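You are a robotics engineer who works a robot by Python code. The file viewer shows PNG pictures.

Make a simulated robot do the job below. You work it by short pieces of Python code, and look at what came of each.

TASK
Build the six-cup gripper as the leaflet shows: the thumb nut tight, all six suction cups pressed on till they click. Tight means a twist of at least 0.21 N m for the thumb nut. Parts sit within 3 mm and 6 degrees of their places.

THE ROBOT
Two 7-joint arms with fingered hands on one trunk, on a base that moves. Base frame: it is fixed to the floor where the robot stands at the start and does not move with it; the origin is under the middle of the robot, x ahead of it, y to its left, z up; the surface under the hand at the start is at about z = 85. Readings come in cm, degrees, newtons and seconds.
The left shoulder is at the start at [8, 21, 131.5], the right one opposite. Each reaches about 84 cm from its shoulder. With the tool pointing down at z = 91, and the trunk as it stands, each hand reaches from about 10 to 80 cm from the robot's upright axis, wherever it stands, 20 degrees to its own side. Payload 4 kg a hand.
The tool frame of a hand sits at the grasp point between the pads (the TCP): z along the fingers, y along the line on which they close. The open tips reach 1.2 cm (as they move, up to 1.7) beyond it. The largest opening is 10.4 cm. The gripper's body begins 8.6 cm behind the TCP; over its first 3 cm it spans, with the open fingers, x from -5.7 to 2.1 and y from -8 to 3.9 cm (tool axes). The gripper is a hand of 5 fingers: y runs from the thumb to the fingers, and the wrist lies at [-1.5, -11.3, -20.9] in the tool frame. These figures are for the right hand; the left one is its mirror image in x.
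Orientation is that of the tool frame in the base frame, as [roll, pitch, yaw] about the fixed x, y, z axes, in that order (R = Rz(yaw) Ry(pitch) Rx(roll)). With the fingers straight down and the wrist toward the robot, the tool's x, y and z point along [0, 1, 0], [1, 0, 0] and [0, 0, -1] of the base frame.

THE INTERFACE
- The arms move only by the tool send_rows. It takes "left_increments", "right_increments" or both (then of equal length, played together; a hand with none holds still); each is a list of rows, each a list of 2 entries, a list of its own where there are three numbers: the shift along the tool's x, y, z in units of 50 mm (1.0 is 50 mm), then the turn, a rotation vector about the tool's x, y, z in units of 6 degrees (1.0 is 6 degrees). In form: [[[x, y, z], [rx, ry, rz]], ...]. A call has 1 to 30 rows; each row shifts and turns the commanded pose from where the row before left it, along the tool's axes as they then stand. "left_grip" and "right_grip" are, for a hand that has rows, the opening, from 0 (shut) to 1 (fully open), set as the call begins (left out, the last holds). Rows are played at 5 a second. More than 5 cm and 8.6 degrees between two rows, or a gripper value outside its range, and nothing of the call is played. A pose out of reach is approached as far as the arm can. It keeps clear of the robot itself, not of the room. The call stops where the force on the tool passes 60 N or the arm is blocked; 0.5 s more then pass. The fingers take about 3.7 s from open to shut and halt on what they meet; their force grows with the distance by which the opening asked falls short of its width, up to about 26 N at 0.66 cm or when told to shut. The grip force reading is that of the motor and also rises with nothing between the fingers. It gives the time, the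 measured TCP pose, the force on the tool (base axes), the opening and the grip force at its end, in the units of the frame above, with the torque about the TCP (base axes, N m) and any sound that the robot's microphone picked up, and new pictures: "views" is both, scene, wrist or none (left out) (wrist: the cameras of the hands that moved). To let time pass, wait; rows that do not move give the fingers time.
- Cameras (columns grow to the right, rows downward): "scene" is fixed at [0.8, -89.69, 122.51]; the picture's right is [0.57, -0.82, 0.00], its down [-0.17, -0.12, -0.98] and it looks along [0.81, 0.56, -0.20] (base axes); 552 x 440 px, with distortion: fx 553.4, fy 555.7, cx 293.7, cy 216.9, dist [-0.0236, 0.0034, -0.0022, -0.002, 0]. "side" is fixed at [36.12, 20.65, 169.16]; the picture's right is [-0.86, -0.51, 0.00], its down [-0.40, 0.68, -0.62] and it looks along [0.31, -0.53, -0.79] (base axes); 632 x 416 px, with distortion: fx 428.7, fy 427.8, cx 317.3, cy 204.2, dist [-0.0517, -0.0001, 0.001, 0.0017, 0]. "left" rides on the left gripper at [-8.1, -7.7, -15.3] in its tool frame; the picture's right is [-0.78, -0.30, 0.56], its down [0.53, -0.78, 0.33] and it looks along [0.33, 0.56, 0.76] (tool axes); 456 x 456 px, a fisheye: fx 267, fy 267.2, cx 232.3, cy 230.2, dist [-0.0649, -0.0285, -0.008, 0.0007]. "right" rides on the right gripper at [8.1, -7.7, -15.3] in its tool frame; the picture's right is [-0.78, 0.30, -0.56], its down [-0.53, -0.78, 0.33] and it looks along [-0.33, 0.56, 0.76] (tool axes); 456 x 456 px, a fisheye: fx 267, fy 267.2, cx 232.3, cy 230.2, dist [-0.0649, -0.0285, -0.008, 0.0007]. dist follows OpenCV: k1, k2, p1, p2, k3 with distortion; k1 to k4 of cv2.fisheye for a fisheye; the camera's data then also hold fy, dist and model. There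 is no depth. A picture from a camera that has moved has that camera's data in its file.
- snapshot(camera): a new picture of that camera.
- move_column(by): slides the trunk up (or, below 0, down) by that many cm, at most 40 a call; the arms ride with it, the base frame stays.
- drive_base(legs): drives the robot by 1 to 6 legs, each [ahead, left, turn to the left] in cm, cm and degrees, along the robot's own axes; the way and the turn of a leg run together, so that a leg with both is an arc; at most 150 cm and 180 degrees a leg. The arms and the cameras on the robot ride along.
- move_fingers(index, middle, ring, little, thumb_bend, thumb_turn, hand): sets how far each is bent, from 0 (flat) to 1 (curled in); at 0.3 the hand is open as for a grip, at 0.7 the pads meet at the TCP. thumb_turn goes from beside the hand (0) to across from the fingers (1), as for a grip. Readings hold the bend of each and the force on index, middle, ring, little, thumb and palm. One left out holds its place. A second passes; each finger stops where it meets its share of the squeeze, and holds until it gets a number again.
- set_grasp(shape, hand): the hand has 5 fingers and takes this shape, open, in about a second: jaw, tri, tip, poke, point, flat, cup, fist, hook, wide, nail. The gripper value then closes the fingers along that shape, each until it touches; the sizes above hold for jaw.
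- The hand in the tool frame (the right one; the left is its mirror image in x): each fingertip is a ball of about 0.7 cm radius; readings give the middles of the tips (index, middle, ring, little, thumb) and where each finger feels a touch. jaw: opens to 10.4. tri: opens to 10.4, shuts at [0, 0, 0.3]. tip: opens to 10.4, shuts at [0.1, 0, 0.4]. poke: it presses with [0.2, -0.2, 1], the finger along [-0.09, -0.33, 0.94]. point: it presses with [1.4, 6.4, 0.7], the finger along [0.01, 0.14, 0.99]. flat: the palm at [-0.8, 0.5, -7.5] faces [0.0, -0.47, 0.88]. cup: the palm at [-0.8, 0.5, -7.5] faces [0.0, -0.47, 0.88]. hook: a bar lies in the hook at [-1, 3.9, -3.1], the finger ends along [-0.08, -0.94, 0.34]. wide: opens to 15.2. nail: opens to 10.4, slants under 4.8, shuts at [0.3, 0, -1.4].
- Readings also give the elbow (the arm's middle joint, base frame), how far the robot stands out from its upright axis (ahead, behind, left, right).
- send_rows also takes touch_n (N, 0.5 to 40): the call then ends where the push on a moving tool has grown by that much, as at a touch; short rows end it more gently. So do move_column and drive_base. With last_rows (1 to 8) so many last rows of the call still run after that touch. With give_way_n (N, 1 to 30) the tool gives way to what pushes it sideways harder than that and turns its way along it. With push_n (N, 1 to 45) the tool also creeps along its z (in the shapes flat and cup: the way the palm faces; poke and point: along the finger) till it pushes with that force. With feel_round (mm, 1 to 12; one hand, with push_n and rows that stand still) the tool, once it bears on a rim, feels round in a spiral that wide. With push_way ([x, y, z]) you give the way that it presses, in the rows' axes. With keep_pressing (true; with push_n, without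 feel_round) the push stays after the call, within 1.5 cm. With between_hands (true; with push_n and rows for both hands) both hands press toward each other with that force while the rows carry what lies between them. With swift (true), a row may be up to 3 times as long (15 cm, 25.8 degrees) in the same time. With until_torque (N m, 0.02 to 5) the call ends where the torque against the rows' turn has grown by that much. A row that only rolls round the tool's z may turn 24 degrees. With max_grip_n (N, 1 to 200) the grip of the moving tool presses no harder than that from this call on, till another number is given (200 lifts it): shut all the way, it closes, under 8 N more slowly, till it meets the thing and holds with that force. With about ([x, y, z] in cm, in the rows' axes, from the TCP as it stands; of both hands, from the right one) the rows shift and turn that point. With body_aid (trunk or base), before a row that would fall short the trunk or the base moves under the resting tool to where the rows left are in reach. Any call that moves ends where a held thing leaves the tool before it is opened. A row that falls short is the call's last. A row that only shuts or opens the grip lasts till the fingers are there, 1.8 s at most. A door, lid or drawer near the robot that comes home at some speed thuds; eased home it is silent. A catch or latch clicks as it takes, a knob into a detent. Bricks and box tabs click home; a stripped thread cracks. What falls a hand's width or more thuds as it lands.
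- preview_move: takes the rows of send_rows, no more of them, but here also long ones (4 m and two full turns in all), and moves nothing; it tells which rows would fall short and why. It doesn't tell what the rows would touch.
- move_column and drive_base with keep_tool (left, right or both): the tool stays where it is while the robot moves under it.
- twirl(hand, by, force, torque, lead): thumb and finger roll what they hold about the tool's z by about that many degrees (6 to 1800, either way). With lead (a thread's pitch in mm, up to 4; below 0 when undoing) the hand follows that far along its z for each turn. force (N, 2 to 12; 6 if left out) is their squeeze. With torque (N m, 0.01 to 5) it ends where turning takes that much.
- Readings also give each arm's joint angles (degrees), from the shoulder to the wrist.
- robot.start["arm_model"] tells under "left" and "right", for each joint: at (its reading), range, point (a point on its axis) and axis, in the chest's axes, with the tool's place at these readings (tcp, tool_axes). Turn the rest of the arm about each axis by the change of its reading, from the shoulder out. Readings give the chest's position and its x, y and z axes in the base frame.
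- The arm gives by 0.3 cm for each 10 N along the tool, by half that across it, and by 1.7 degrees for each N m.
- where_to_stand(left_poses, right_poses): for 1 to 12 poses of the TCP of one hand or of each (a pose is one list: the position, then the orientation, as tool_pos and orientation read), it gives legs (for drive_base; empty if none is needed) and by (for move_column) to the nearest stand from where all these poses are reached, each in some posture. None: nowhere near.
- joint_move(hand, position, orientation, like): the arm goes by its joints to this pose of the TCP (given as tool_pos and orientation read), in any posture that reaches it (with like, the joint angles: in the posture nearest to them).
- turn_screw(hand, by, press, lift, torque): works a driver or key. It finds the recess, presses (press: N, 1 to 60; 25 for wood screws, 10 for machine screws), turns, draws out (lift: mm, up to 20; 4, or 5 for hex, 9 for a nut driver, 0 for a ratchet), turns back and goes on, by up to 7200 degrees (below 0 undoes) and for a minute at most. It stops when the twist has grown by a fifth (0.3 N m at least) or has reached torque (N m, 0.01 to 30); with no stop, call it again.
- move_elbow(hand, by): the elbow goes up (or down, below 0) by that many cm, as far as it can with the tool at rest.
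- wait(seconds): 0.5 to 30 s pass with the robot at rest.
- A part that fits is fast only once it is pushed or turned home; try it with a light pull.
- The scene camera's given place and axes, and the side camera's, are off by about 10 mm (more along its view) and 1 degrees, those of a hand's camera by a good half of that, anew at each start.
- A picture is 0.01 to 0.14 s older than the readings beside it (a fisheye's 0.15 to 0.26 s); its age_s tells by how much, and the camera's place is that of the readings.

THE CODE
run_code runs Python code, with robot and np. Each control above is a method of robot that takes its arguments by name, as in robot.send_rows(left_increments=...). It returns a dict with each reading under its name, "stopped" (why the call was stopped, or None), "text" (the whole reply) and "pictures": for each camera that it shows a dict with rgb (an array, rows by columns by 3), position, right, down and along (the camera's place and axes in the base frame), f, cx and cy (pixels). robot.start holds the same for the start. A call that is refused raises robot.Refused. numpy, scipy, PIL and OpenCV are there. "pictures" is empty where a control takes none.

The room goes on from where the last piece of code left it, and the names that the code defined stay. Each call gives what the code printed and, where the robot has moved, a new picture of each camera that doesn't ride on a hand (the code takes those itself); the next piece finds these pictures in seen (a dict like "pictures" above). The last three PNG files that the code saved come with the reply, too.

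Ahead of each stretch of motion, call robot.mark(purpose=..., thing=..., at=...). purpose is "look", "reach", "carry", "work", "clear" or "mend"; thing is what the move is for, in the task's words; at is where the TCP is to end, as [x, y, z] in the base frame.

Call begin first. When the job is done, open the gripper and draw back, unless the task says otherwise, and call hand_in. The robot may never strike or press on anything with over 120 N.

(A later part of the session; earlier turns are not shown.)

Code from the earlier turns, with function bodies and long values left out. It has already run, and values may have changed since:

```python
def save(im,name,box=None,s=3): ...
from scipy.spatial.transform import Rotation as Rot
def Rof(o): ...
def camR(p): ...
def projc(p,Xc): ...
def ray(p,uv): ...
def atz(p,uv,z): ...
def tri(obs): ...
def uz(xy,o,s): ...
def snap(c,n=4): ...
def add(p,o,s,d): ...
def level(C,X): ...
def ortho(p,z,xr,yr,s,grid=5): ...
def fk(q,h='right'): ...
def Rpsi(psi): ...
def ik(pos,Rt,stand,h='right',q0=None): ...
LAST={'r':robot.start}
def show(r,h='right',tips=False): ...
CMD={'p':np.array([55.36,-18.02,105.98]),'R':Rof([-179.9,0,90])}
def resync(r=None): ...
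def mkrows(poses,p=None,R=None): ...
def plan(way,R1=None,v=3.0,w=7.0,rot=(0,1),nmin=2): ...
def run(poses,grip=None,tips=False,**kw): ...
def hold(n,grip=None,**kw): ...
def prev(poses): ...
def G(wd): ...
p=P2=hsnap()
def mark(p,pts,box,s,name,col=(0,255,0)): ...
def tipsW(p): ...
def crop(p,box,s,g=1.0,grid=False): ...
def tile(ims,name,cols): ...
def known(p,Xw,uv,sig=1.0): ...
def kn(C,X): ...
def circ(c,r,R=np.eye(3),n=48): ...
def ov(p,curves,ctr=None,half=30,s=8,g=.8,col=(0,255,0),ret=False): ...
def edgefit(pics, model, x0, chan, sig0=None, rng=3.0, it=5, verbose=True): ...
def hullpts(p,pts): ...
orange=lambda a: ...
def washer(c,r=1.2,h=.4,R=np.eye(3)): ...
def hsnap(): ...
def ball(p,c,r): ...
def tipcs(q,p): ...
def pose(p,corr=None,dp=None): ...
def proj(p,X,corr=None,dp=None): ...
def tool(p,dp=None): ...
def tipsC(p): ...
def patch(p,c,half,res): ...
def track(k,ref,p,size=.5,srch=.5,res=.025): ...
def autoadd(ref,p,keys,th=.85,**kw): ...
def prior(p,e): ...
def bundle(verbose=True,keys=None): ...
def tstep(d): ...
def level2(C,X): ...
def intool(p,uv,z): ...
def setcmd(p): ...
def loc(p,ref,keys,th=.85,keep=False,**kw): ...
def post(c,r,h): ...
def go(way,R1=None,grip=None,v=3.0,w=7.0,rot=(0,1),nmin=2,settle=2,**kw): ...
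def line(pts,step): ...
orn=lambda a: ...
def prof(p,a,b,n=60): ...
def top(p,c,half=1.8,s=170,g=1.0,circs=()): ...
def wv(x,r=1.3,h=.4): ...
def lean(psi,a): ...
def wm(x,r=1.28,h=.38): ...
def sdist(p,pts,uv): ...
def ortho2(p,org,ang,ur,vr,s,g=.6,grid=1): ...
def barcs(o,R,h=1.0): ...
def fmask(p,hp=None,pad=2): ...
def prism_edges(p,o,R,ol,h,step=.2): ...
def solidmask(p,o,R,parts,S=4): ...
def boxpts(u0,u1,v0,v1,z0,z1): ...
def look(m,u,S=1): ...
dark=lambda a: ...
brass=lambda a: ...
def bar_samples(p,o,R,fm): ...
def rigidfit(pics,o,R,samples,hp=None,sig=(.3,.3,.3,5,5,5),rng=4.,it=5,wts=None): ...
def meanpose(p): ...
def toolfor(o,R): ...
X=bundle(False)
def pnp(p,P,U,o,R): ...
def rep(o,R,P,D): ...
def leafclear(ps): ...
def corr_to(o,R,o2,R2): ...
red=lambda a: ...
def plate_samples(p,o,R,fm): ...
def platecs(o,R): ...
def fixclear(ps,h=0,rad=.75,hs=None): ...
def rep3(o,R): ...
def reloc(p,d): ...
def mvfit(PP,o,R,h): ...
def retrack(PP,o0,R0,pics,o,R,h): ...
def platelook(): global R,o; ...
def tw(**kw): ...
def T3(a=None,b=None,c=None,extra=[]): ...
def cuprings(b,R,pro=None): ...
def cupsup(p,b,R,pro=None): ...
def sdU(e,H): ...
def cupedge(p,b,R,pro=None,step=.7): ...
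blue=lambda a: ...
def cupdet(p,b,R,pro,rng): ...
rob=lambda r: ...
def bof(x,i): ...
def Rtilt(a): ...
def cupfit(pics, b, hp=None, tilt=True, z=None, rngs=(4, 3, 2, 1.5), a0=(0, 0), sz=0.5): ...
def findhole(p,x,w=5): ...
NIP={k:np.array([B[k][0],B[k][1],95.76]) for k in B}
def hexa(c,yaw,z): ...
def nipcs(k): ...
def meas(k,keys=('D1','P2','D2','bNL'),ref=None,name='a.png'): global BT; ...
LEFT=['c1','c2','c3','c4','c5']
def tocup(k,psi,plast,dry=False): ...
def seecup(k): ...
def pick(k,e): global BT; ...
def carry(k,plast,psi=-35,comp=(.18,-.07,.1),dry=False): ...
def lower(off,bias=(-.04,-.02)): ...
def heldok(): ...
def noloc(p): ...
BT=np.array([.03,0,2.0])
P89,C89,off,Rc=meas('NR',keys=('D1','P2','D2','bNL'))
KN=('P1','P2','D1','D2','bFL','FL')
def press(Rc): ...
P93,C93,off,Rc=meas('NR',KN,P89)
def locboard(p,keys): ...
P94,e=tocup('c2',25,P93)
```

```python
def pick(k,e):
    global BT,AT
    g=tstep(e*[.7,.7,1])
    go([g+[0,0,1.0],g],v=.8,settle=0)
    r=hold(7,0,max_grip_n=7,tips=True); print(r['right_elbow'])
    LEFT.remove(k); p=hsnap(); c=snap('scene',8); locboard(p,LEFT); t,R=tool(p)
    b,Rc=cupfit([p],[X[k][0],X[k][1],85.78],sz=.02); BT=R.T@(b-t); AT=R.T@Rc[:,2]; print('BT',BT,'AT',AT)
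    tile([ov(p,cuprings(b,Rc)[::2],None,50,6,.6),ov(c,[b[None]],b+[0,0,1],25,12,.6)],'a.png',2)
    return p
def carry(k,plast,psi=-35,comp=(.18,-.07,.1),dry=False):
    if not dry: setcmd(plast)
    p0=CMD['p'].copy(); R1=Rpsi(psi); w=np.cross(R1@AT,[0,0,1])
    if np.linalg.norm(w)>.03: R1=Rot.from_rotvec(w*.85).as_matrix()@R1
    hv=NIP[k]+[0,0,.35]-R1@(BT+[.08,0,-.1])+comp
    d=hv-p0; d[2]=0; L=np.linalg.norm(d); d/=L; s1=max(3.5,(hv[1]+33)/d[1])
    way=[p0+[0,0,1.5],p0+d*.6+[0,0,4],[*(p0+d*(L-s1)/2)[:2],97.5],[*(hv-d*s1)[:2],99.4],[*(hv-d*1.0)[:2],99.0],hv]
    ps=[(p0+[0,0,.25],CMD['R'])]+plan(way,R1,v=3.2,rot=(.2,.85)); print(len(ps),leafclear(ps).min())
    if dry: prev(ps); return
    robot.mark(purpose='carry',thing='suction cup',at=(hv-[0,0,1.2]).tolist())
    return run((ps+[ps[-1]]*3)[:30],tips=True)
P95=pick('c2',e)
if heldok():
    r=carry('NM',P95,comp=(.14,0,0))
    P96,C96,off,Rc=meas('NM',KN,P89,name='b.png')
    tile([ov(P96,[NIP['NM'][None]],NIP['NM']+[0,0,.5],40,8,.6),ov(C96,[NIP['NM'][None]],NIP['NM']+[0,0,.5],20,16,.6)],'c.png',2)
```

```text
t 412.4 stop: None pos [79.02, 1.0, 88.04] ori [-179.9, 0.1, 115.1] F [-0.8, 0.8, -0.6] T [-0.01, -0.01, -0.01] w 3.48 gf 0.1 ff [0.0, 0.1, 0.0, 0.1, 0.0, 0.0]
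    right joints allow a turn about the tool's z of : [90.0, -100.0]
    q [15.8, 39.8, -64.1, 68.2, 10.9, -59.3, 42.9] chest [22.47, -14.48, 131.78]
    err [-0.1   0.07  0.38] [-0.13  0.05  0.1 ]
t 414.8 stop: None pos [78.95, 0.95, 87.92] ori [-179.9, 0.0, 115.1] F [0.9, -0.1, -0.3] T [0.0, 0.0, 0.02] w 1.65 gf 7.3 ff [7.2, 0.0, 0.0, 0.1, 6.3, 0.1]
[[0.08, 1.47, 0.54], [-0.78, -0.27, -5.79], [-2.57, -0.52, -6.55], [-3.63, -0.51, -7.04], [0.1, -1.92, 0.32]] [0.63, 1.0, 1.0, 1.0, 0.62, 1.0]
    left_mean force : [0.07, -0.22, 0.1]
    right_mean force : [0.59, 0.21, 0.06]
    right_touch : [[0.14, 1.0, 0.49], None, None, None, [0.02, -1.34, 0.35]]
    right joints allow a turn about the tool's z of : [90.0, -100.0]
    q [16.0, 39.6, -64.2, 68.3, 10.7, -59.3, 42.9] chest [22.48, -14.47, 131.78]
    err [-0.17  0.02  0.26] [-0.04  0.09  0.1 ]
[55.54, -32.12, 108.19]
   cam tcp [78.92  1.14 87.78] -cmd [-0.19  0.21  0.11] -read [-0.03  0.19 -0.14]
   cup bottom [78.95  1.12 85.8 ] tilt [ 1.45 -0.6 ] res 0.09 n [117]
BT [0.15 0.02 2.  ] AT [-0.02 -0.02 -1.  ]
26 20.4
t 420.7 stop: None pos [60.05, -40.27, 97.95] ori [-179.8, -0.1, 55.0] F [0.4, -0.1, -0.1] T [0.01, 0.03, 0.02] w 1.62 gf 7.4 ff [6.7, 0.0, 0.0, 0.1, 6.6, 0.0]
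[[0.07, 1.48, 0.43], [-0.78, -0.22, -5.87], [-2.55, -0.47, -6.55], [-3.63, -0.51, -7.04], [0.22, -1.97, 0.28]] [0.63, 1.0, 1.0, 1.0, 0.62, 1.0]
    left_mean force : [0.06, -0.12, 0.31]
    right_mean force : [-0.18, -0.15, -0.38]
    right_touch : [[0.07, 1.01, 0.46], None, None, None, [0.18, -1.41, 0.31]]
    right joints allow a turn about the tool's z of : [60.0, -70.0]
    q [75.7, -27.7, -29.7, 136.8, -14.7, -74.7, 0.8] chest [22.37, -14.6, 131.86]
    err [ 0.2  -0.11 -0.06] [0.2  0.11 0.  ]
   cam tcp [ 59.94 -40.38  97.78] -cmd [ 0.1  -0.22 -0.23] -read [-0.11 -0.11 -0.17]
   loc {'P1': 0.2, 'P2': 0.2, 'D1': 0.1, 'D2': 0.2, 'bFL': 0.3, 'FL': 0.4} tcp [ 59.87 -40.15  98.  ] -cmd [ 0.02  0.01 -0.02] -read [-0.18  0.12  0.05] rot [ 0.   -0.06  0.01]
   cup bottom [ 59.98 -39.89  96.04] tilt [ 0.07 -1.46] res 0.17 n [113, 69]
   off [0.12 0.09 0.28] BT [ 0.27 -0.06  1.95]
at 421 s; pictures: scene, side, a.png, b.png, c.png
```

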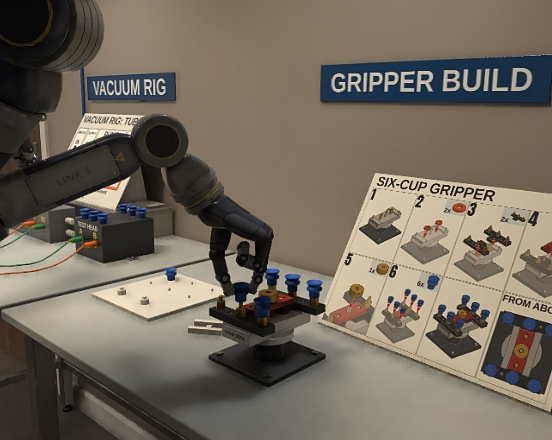

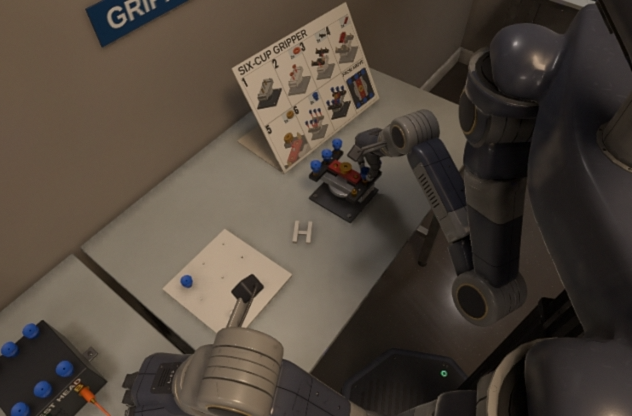

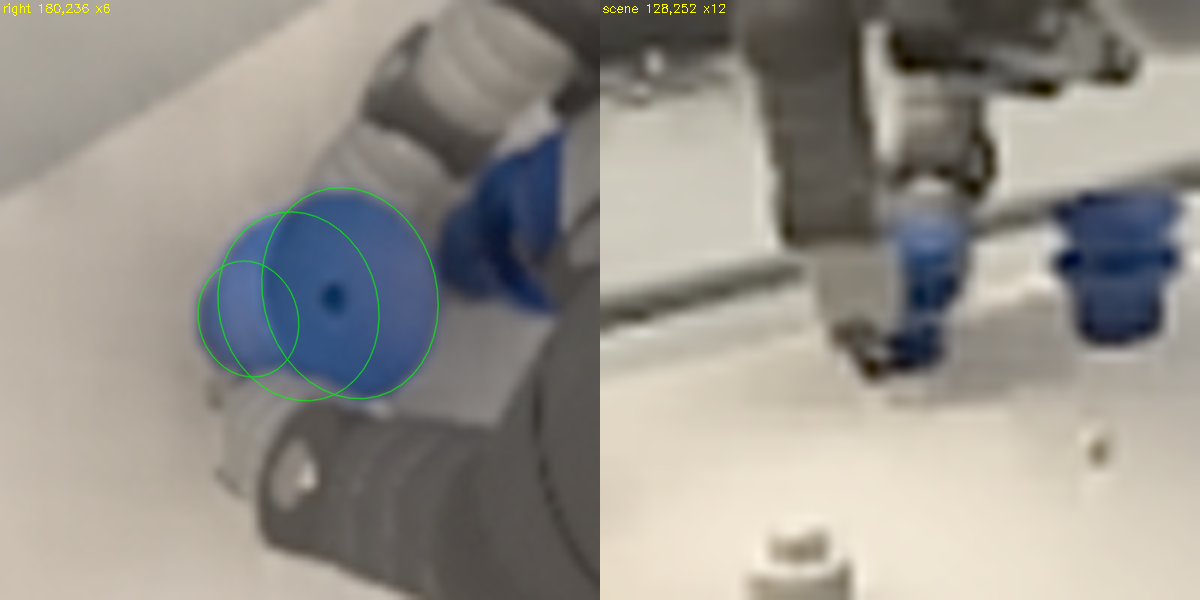

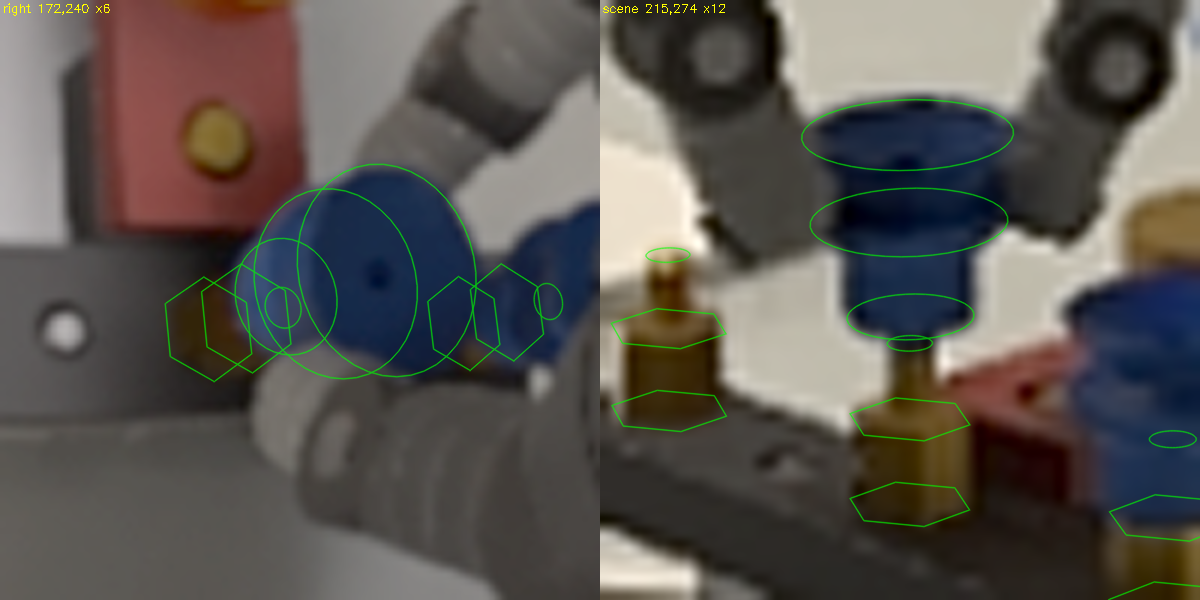

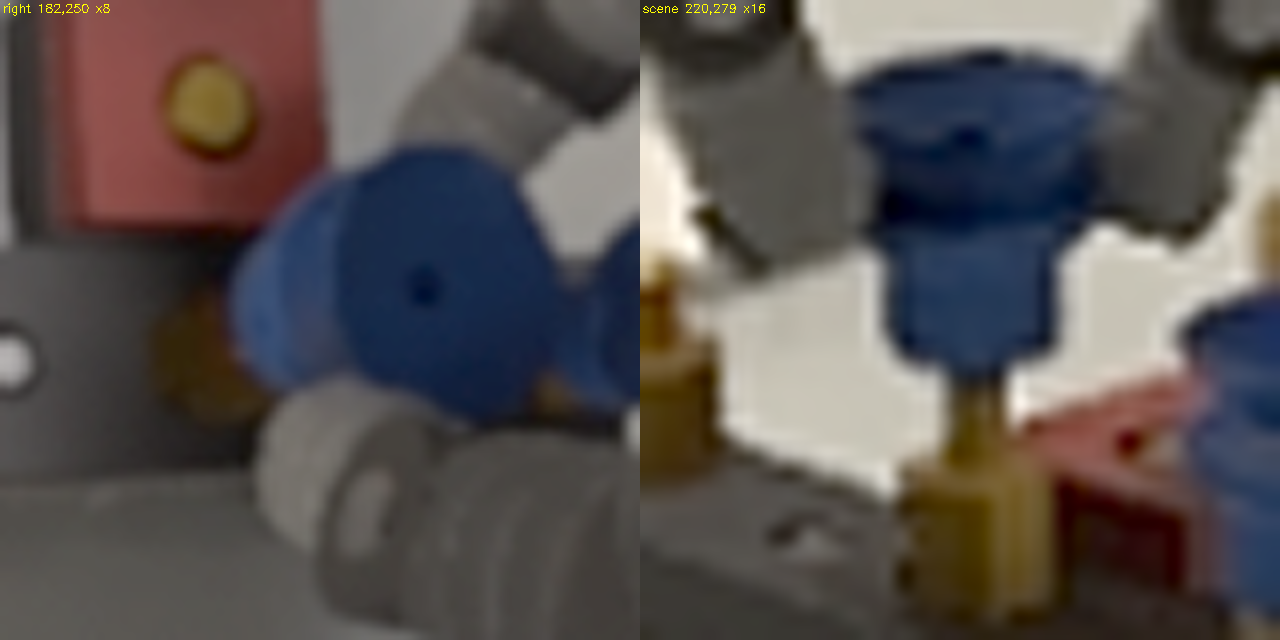

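```python
p0=CMD['p']+[-.08,-.08,0]
r=run([(p0+[0,0,-.11*i+.06],CMD['R']) for i in range(1,14)],touch_n=2.5,tips=True)
P97,C97,off,Rc=meas('NM',KN,P89)
```

```text
t 423.8 stop: stopped in row 13 (right hand): the force on the tool changed by as much as was asked; the commanded pose now lies on the row's line, as far along as the tool got pos [59.96, -40.15, 96.99] ori [-179.8, -0.1, 55.0] F [0.5, 0.2, 0.8] T [-0.01, -0.03, -0.03] w 1.71 gf 6.9 ff [7.4, 0.1, 0.0, 0.0, 7.3, 0.0]
[[0.07, 1.48, 0.43], [-0.78, -0.22, -5.87], [-2.55, -0.47, -6.55], [-3.63, -0.51, -7.04], [0.12, -1.94, 0.25]] [0.63, 1.0, 1.0, 1.0, 0.62, 1.0]
    right_touch : [[0.11, 1.07, 0.49], None, None, None, [0.17, -1.36, 0.29]]
    right joints allow a turn about the tool's z of : [60.0, -80.0]
    stopped in row 13 (right hand) : the force on the tool changed by as much as was asked; the commanded pose now lies on the row's line, as far along as the tool got
    q [76.7, -29.6, -29.2, 135.4, -14.2, -71.5, -0.5] chest [22.35, -14.59, 131.85]
    err [0.19 0.09 0.35] [0.2  0.11 0.  ]
   cam tcp [ 59.88 -40.14  96.77] -cmd [-0.08  0.01 -0.22] -read [-0.08  0.01 -0.22]
   loc {'P2': 0.1, 'D1': 0.1, 'D2': 0.1, 'bFL': 0.4, 'FL': 0.3} tcp [ 59.84 -40.12  96.93] -cmd [-0.12  0.03 -0.06] -read [-0.12  0.03 -0.06] rot [0.01 0.   0.  ]
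   cup bottom [ 59.86 -39.95  95.06] tilt [0.47 1.11] res 0.18 n [122, 60]
   off [ 0.    0.03 -0.7 ] BT [ 0.15 -0.08  1.87]
at 424 s; pictures: scene, side, a.png
```

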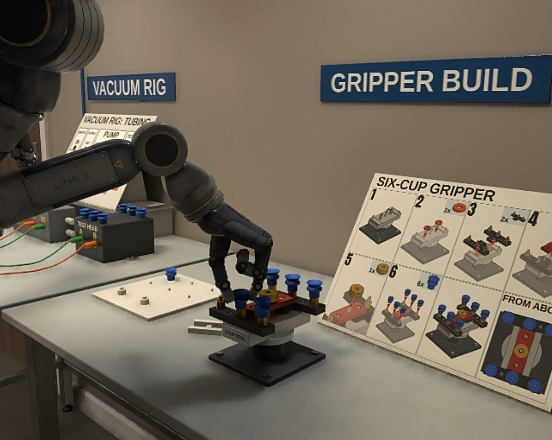

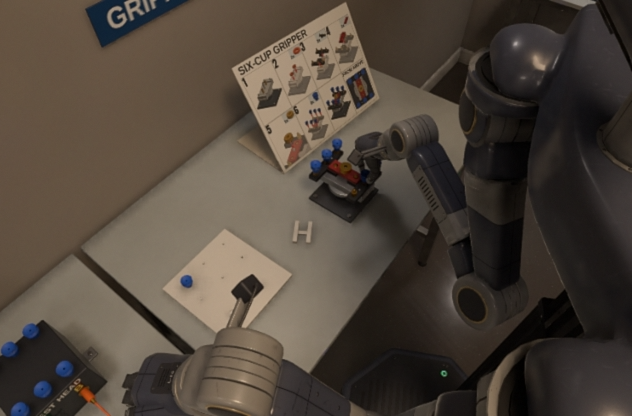

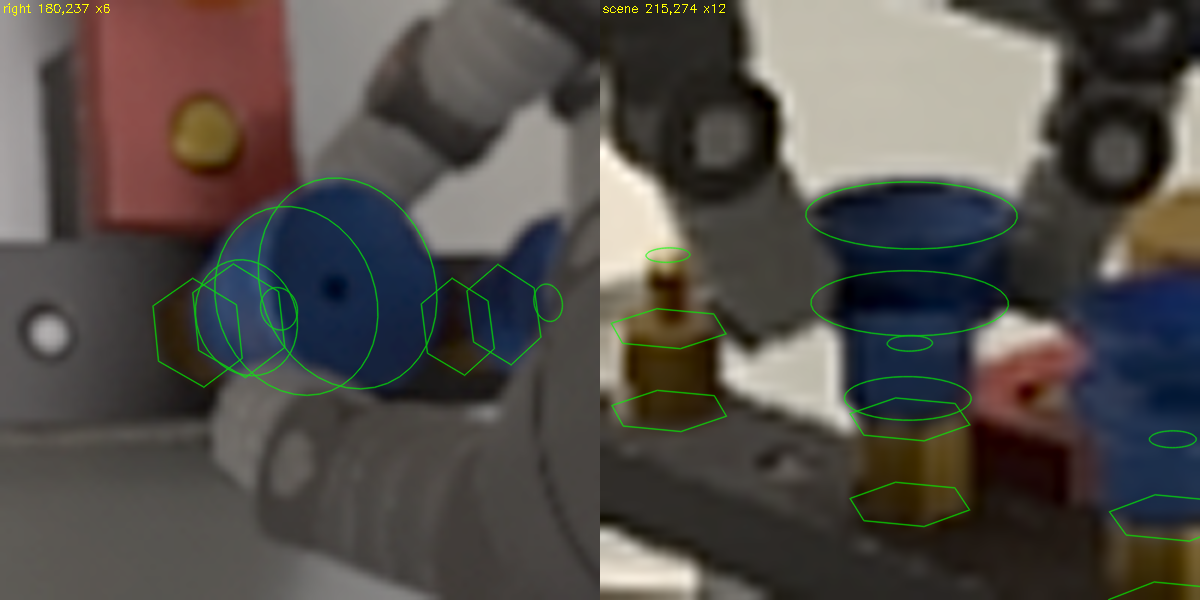

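```python
r=press(Rc)
P98,C98,off,Rc=meas('NM',KN,P89)
tocup('c1',10,P98,dry=True)
```

```text
t 426.0 stop: None pos [59.73, -40.32, 96.69] ori [179.5, -0.1, 55.0] F [-2.0, -2.6, 12.6] T [0.01, -0.06, 0.05] w 1.64 gf 17.4 ff [18.3, 0.1, 0.0, 0.1, 18.8, 0.0]
[[0.54, 1.43, 0.51], [-0.78, -0.22, -5.87], [-2.48, -0.49, -6.49], [-3.63, -0.51, -7.04], [0.17, -1.77, 0.2]] [0.64, 1.0, 1.0, 1.0, 0.61, 1.0]
    right_touch : [[0.38, 1.19, 0.48], None, None, None, [0.19, -1.41, 0.24]]
    right joints allow a turn about the tool's z of : [60.0, -80.0]
    heard : snap
    q [76.5, -30.2, -28.3, 134.9, -13.7, -69.8, -0.9] chest [22.19, -14.3, 131.88]
    err [-0.22 -0.17  0.51] [-0.4  -0.57 -0.  ]
t 427.5 stop: None pos [59.79, -40.23, 96.81] ori [-179.9, 0.0, 55.2] F [0.8, 0.7, -1.7] T [-0.01, -0.03, 0.12] w 1.57 gf 7.7 ff [8.2, 0.0, 0.0, 0.0, 7.6, 0.1]
    left_mean force : [0.35, 0.06, -0.03]
    right_mean force : [0.92, 0.15, -2.46]
    right_touch : [[-0.03, 0.89, 0.45], None, None, None, [0.19, -1.31, 0.29]]
    right joints allow a turn about the tool's z of : [60.0, -80.0]
    q [76.5, -29.6, -28.6, 135.3, -13.7, -71.4, -0.8] chest [22.61, -14.5, 131.79]
    err [-0.16 -0.08 -0.28] [-0.14 -0.02  0.2 ]
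   cam tcp [ 59.94 -40.31  96.81] -cmd [-0.01 -0.17 -0.28] -read [ 0.15 -0.08 -0.  ]
   loc {'P2': 0.2, 'D1': 0.2, 'D2': 0.1, 'bFL': 0.3, 'FL': 0.5} tcp [ 59.84 -40.22  96.95] -cmd [-0.11 -0.07 -0.14] -read [0.05 0.01 0.14] rot [-0.02 -0.03 -0.08]
   cup bottom [ 59.87 -39.95  94.94] tilt [0.04 2.04] res 0.16 n [95, 64]
   off [ 0.01  0.03 -0.82] BT [ 0.23 -0.13  2.01]
23 19.5 [0.7 0.9 1.5 0.6 0.6 1.9 3.9 5. ]
every row is in reach
right fingertips at the last pose, as now bent (base frame): [[84.0, -0.4, 89.0], [82.3, -1.6, 95.4], [82.4, -3.3, 96.0], [82.5, -4.5, 96.5], [80.6, -0.9, 89.2]]
at 428 s; pictures: scene, side, a.png
```

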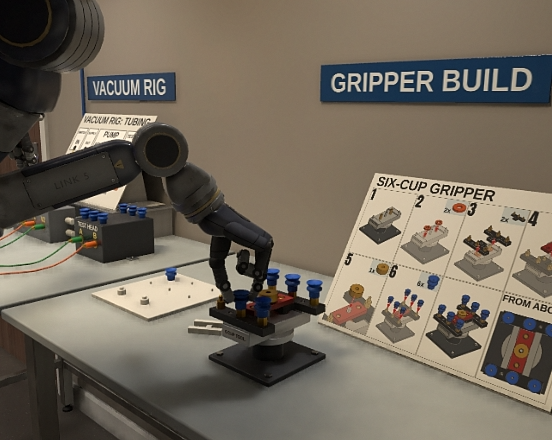

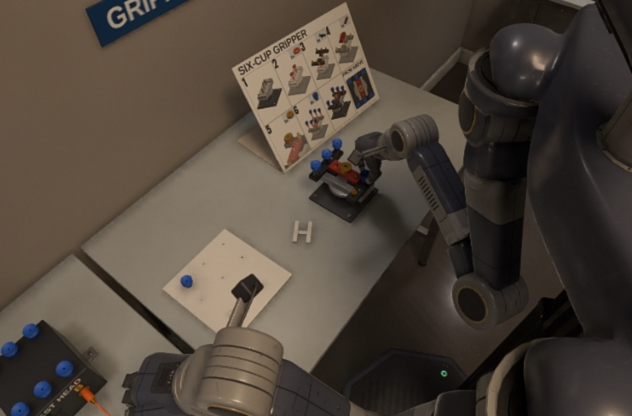

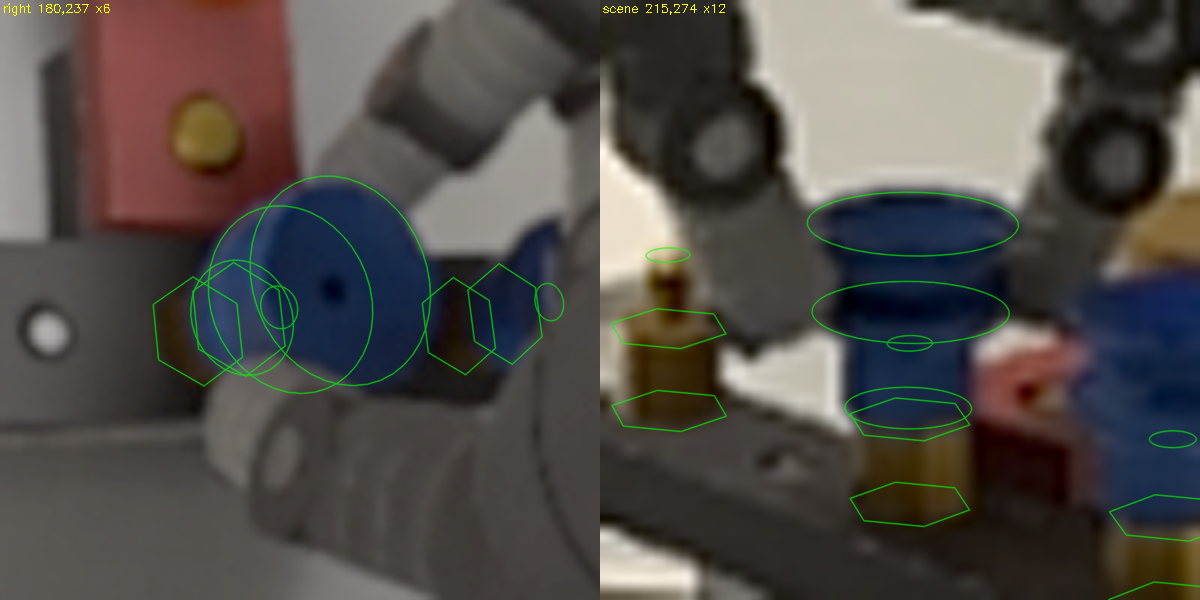

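```python
P99,e=tocup('c1',10,P98); print(LAST['r']['right_elbow'])
```

```text
23 19.5 [0.7 1.  1.5 0.7 0.5 1.8 3.7 4.9]
t 429.0 stop: None pos [59.75, -40.36, 96.96] ori [-179.9, -0.1, 55.0] F [-0.3, -0.9, -0.1] T [0.0, 0.02, 0.02] w 3.5 gf 0.1 ff [0.0, 0.1, 0.0, 0.0, 0.1, 0.0]
    left_mean force : [-0.16, -0.07, -0.05]
    right_mean force : [0.27, 0.14, -0.84]
    right joints allow a turn about the tool's z of : [60.0, -80.0]
    q [76.5, -29.5, -28.8, 135.4, -14.0, -71.5, -0.5] chest [22.56, -14.5, 131.79]
    err [-0.09 -0.14  0.01] [-0.06 -0.08 -0.  ]
t 434.4 stop: None pos [82.54, -0.66, 89.45] ori [179.7, 0.0, 100.0] F [0.2, 0.6, 0.8] T [-0.01, 0.01, 0.04] w 3.5 gf 0.1 ff [0.0, 0.1, 0.0, 0.1, 0.0, 0.1]
    left_mean force : [0.19, -0.25, -0.07]
    right_mean force : [-0.06, 0.16, 0.22]
    right joints allow a turn about the tool's z of : [70.0, -100.0]
    q [13.2, 44.3, -62.4, 64.1, 7.6, -65.8, 56.8] chest [22.59, -14.51, 131.74]
    err [-0.15  0.04 -0.1 ] [ 0.05 -0.3   0.  ]
   cam tcp [82.69 -0.67 89.5 ] -cmd [-0.    0.04 -0.05] -read [ 0.15 -0.01  0.05]
   loc {'c1': 1.4, 'BA': 0.4, 'BD': 0.3} tcp [82.87 -0.73 89.55] -cmd [ 0.18 -0.03 -0.  ] [ 0.02 -0.08 -0.19]
   cup bottom [82.94 -0.56 85.76] tilt [-0. -0.] res 0.1 n [201]
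   grasp error (tool) [0.09 0.02 1.72]
[57.32, -30.82, 109.82]
at 434 s; pictures: scene, side, a.png
```

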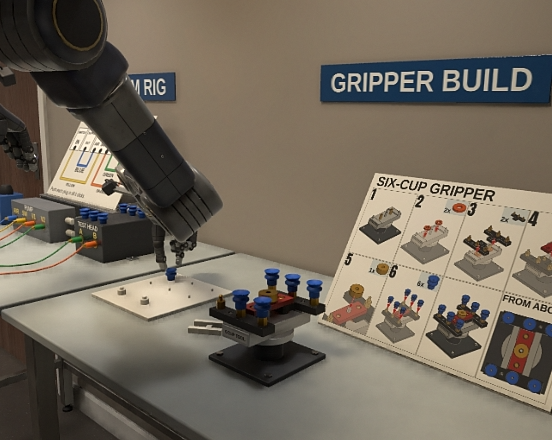

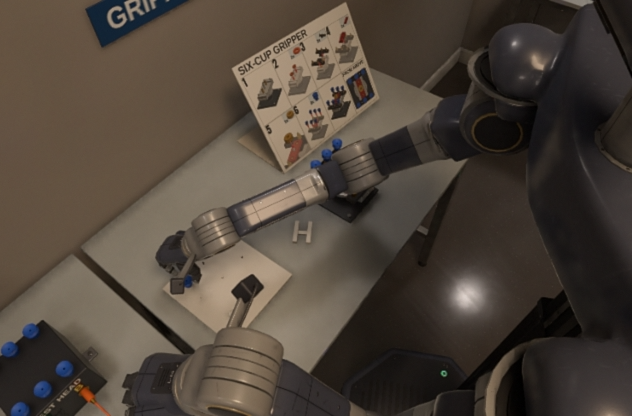

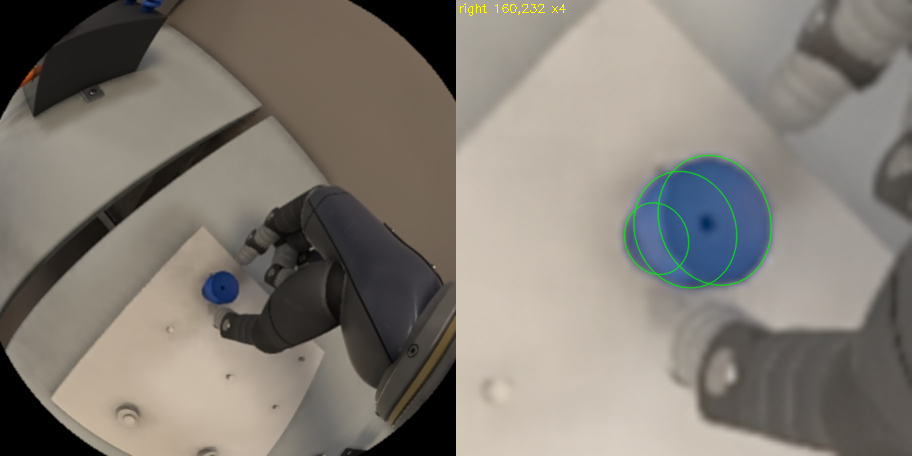

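```python
P100=pick('c1',e)
if heldok():
    r=carry('NL',P100,comp=(.05,-.04,0))
    P101,C101,off,Rc=meas('NL',KN,P89,name='b.png')
    tile([ov(P101,[NIP['NL'][None]],NIP['NL']+[0,0,.5],40,8,.6),ov(C101,[NIP['NL'][None]],NIP['NL']+[0,0,.5],20,16,.6)],'c.png',2)
```

```text
t 435.3 stop: None pos [82.64, -0.45, 87.89] ori [179.7, 0.0, 100.0] F [-0.8, 0.3, -0.6] T [-0.01, -0.02, -0.01] w 3.5 gf 0.1 ff [0.0, 0.1, 0.0, 0.0, 0.0, 0.1]
    right joints allow a turn about the tool's z of : [70.0, -100.0]
    q [12.0, 43.5, -62.4, 61.2, 6.7, -63.1, 57.7] chest [22.6, -14.5, 131.74]
    err [-0.05  0.19  0.06] [ 0.05 -0.3   0.  ]
t 437.8 stop: None pos [82.64, -0.46, 87.92] ori [179.7, 0.0, 100.0] F [-0.2, -0.4, 0.8] T [0.02, -0.03, -0.01] w 1.87 gf 6.9 ff [7.2, 0.0, 0.0, 0.1, 7.2, 0.0]
[[0.02, 1.53, 0.37], [-0.88, -0.19, -5.78], [-2.52, -0.48, -6.43], [-3.75, -0.55, -6.98], [-0.02, -1.8, 0.24]] [0.63, 1.0, 1.0, 1.0, 0.62, 1.0]
    left_mean force : [-0.09, -0.09, -0.18]
    right_mean force : [0.17, -0.06, 0.05]
    right_touch : [[0.01, 1.11, 0.33], None, None, None, [0.02, -1.38, 0.21]]
    right joints allow a turn about the tool's z of : [70.0, -100.0]
    q [12.1, 43.5, -62.4, 61.3, 6.6, -63.1, 57.7] chest [22.59, -14.5, 131.74]
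    err [-0.05  0.18  0.09] [ 0.05 -0.3   0.  ]
[57.1, -30.41, 109.45]
   cam tcp [82.64 -0.52 87.84] -cmd [-0.06  0.12  0.01] -read [-0.   -0.06 -0.08]
   loc {'BA': 0.1} tcp [82.91 -0.51 87.81] -cmd [ 0.21  0.13 -0.02] [-0.01 -0.03 -0.03]
   cup bottom [82.93 -0.52 85.8 ] tilt [1.51 1.78] res 0.18 n [111]
BT [-0.01  0.    2.01] AT [-0.03  0.03 -1.  ]
25 20.6
t 443.8 stop: None pos [60.15, -35.76, 98.06] ori [178.3, 1.3, 55.0] F [0.2, 0.4, -0.1] T [0.0, 0.0, 0.05] w 1.88 gf 7.0 ff [6.9, 0.0, 0.0, 0.1, 6.9, 0.0]
[[0.02, 1.53, 0.37], [-0.88, -0.19, -5.78], [-2.49, -0.38, -6.62], [-3.75, -0.55, -6.98], [0.09, -1.8, 0.26]] [0.63, 1.0, 1.0, 1.0, 0.62, 1.0]
    left_mean force : [-0.38, 0.13, 0.01]
    right_mean force : [0.19, -0.02, -0.41]
    right_touch : [[0.0, 1.18, 0.41], None, None, None, [0.12, -1.35, 0.35]]
    right joints allow a turn about the tool's z of : [60.0, 0.0]
    q [67.7, -34.7, -38.4, 136.9, -31.9, -69.8, 13.7] chest [22.43, -14.42, 131.88]
    err [-0.26 -0.17  0.04] [ 0.18 -0.25  0.02]
   cam tcp [ 60.14 -35.6   97.99] -cmd [-0.27 -0.01 -0.03] -read [-0.01  0.16 -0.07]
   loc {'P2': 0.2, 'D2': 0.3, 'bFL': 0.7, 'FL': 0.5} tcp [ 60.18 -35.65  98.01] -cmd [-0.23 -0.06 -0.02] -read [ 0.03  0.11 -0.05] rot [ 0.01 -0.06 -0.09]
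   cup bottom [ 60.16 -35.57  96.12] tilt [-2.19 -0.31] res 0.19 n [94, 59]
   off [-0.25  0.    0.36] BT [ 0.1  -0.12  1.89]
at 444 s; pictures: scene, side, a.png, b.png, c.png
```

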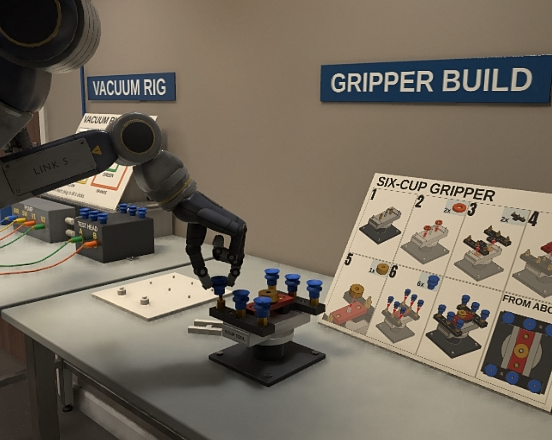

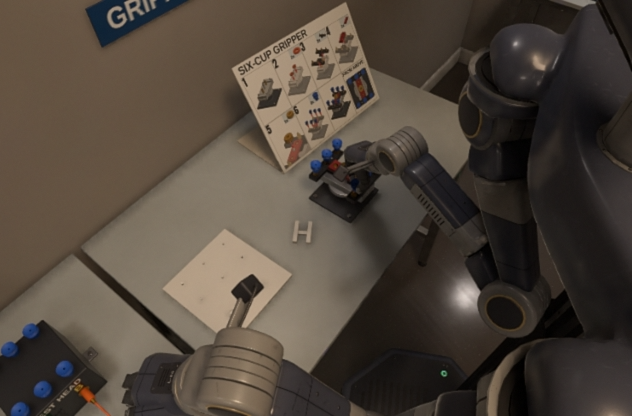

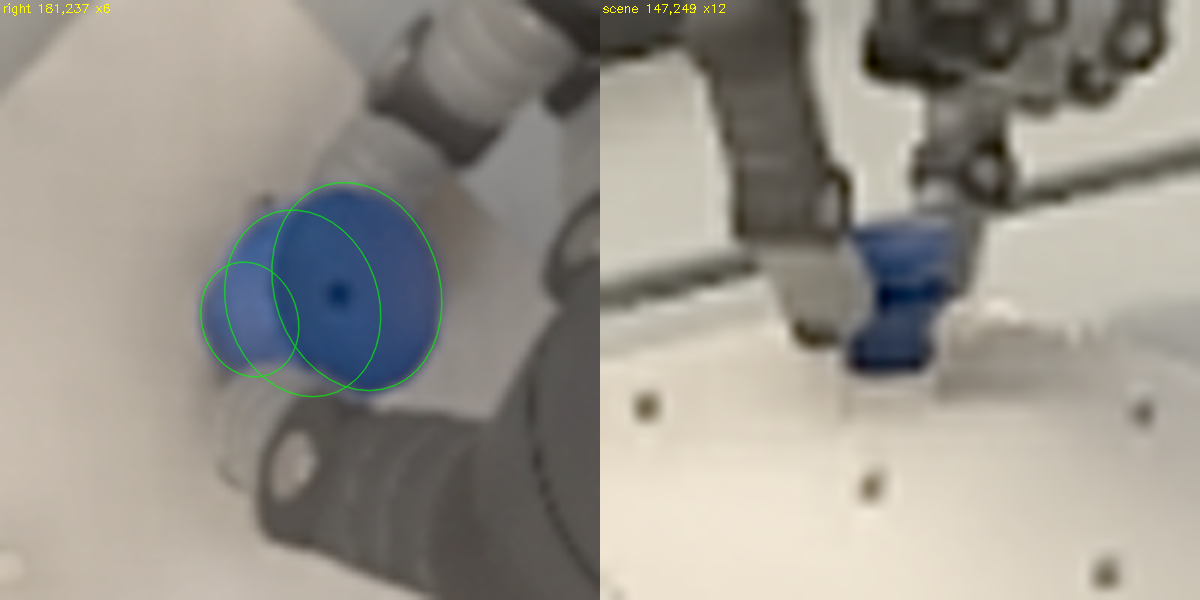

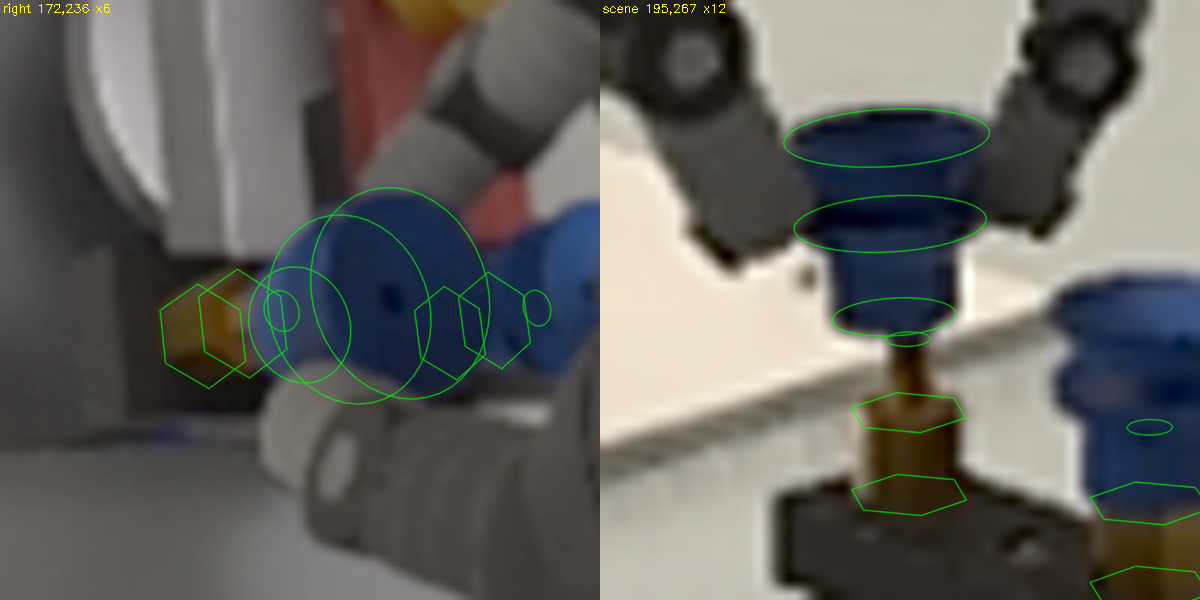

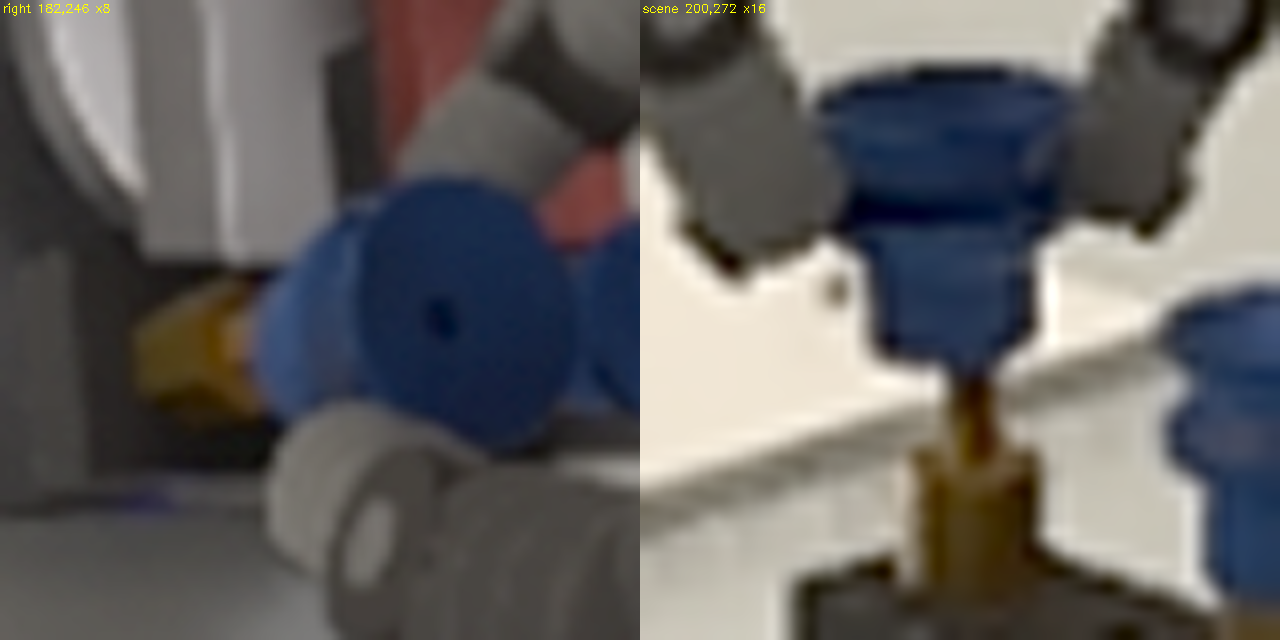

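```python
foot=CMD['p']+CMD['R']@BT; R1=Rtilt((1.2,.3))@CMD['R']
r=go([foot+[.23,-.01,-.18]-R1@BT],R1,settle=3)
P102,C102,off,Rc=meas('NL',KN,P89,name='b.png')
if np.linalg.norm(off[:2])<.15:
    p0=CMD['p']-np.r_[off[:2]*.7,0]
    r=run([(p0+[0,0,-.1*i+.05],CMD['R']) for i in range(1,14)],touch_n=2.5,tips=True)
    P103,C103,off,Rc=meas('NL',KN,P89,name='c.png')
```

```text
t 444.8 stop: None pos [60.32, -35.72, 97.88] ori [179.0, 0.6, 54.9] F [0.3, -0.3, 0.0] T [-0.01, 0.01, 0.03] w 1.92 gf 6.5 ff [6.7, 0.0, 0.1, 0.0, 6.8, 0.0]
    left_mean force : [-0.11, 0.1, -0.1]
    right_mean force : [-0.01, 0.09, -0.05]
    right_touch : [[0.05, 1.12, 0.39], None, None, None, [0.12, -1.3, 0.27]]
    right joints allow a turn about the tool's z of : [60.0, -80.0]
    q [68.4, -33.5, -38.1, 136.6, -30.0, -70.9, 13.2] chest [22.43, -14.42, 131.88]
    err [-0.33 -0.08  0.04] [-0.04 -0.38 -0.09]
   cam tcp [ 60.44 -35.79  97.82] -cmd [-0.21 -0.15 -0.02] -read [ 0.12 -0.07 -0.06]
   loc {'P2': 0.2, 'D2': 0.2, 'bFL': 1.1, 'FL': 0.6} tcp [ 60.41 -35.74  97.85] -cmd [-0.24 -0.1   0.01] -read [ 0.09 -0.02 -0.03] rot [ 0.   -0.06 -0.07]
   cup bottom [ 60.33 -35.63  95.96] tilt [-1.21 -1.23] res 0.17 n [97, 61]
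   off [-0.08 -0.06  0.2 ] BT [ 0.07 -0.16  1.89]
t 448.0 stop: stopped in row 13 (right hand): the force on the tool changed by as much as was asked; the commanded pose now lies on the row's line, as far along as the tool got pos [60.36, -35.66, 96.84] ori [179.0, 0.6, 54.9] F [0.6, -0.1, 0.3] T [0.0, 0.0, 0.0] w 1.96 gf 6.9 ff [7.3, 0.0, 0.1, 0.0, 6.8, 0.0]
[[0.02, 1.53, 0.37], [-0.88, -0.19, -5.78], [-2.49, -0.38, -6.62], [-3.75, -0.55, -6.98], [0.08, -1.74, 0.2]] [0.63, 1.0, 1.0, 1.0, 0.61, 1.0]
    right_touch : [[-0.01, 1.08, 0.4], None, None, None, [0.07, -1.28, 0.29]]
    right joints allow a turn about the tool's z of : [60.0, 0.0]
    stopped in row 13 (right hand) : the force on the tool changed by as much as was asked; the commanded pose now lies on the row's line, as far along as the tool got
    q [67.9, -34.3, -36.7, 135.0, -29.6, -68.5, 13.6] chest [22.43, -14.41, 131.88]
    err [-0.34 -0.06  0.25] [-0.04 -0.38 -0.09]
   cam tcp [ 60.58 -35.64  96.83] -cmd [ 0.22  0.02 -0.01] -read [ 0.22  0.02 -0.01]
   loc {'P2': 0.2, 'D2': 0.2, 'bFL': 0.5, 'FL': 0.5} tcp [ 60.45 -35.68  96.85] -cmd [ 0.09 -0.02  0.01] -read [ 0.09 -0.02  0.01] rot [ 0.   -0.01 -0.04]
   cup bottom [ 60.41 -35.56  95.04] tilt [1.65 1.08] res 0.19 n [108, 55]
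   off [-0.    0.01 -0.72] BT [ 0.09 -0.14  1.81]
at 448 s; pictures: scene, side, b.png, c.png
```

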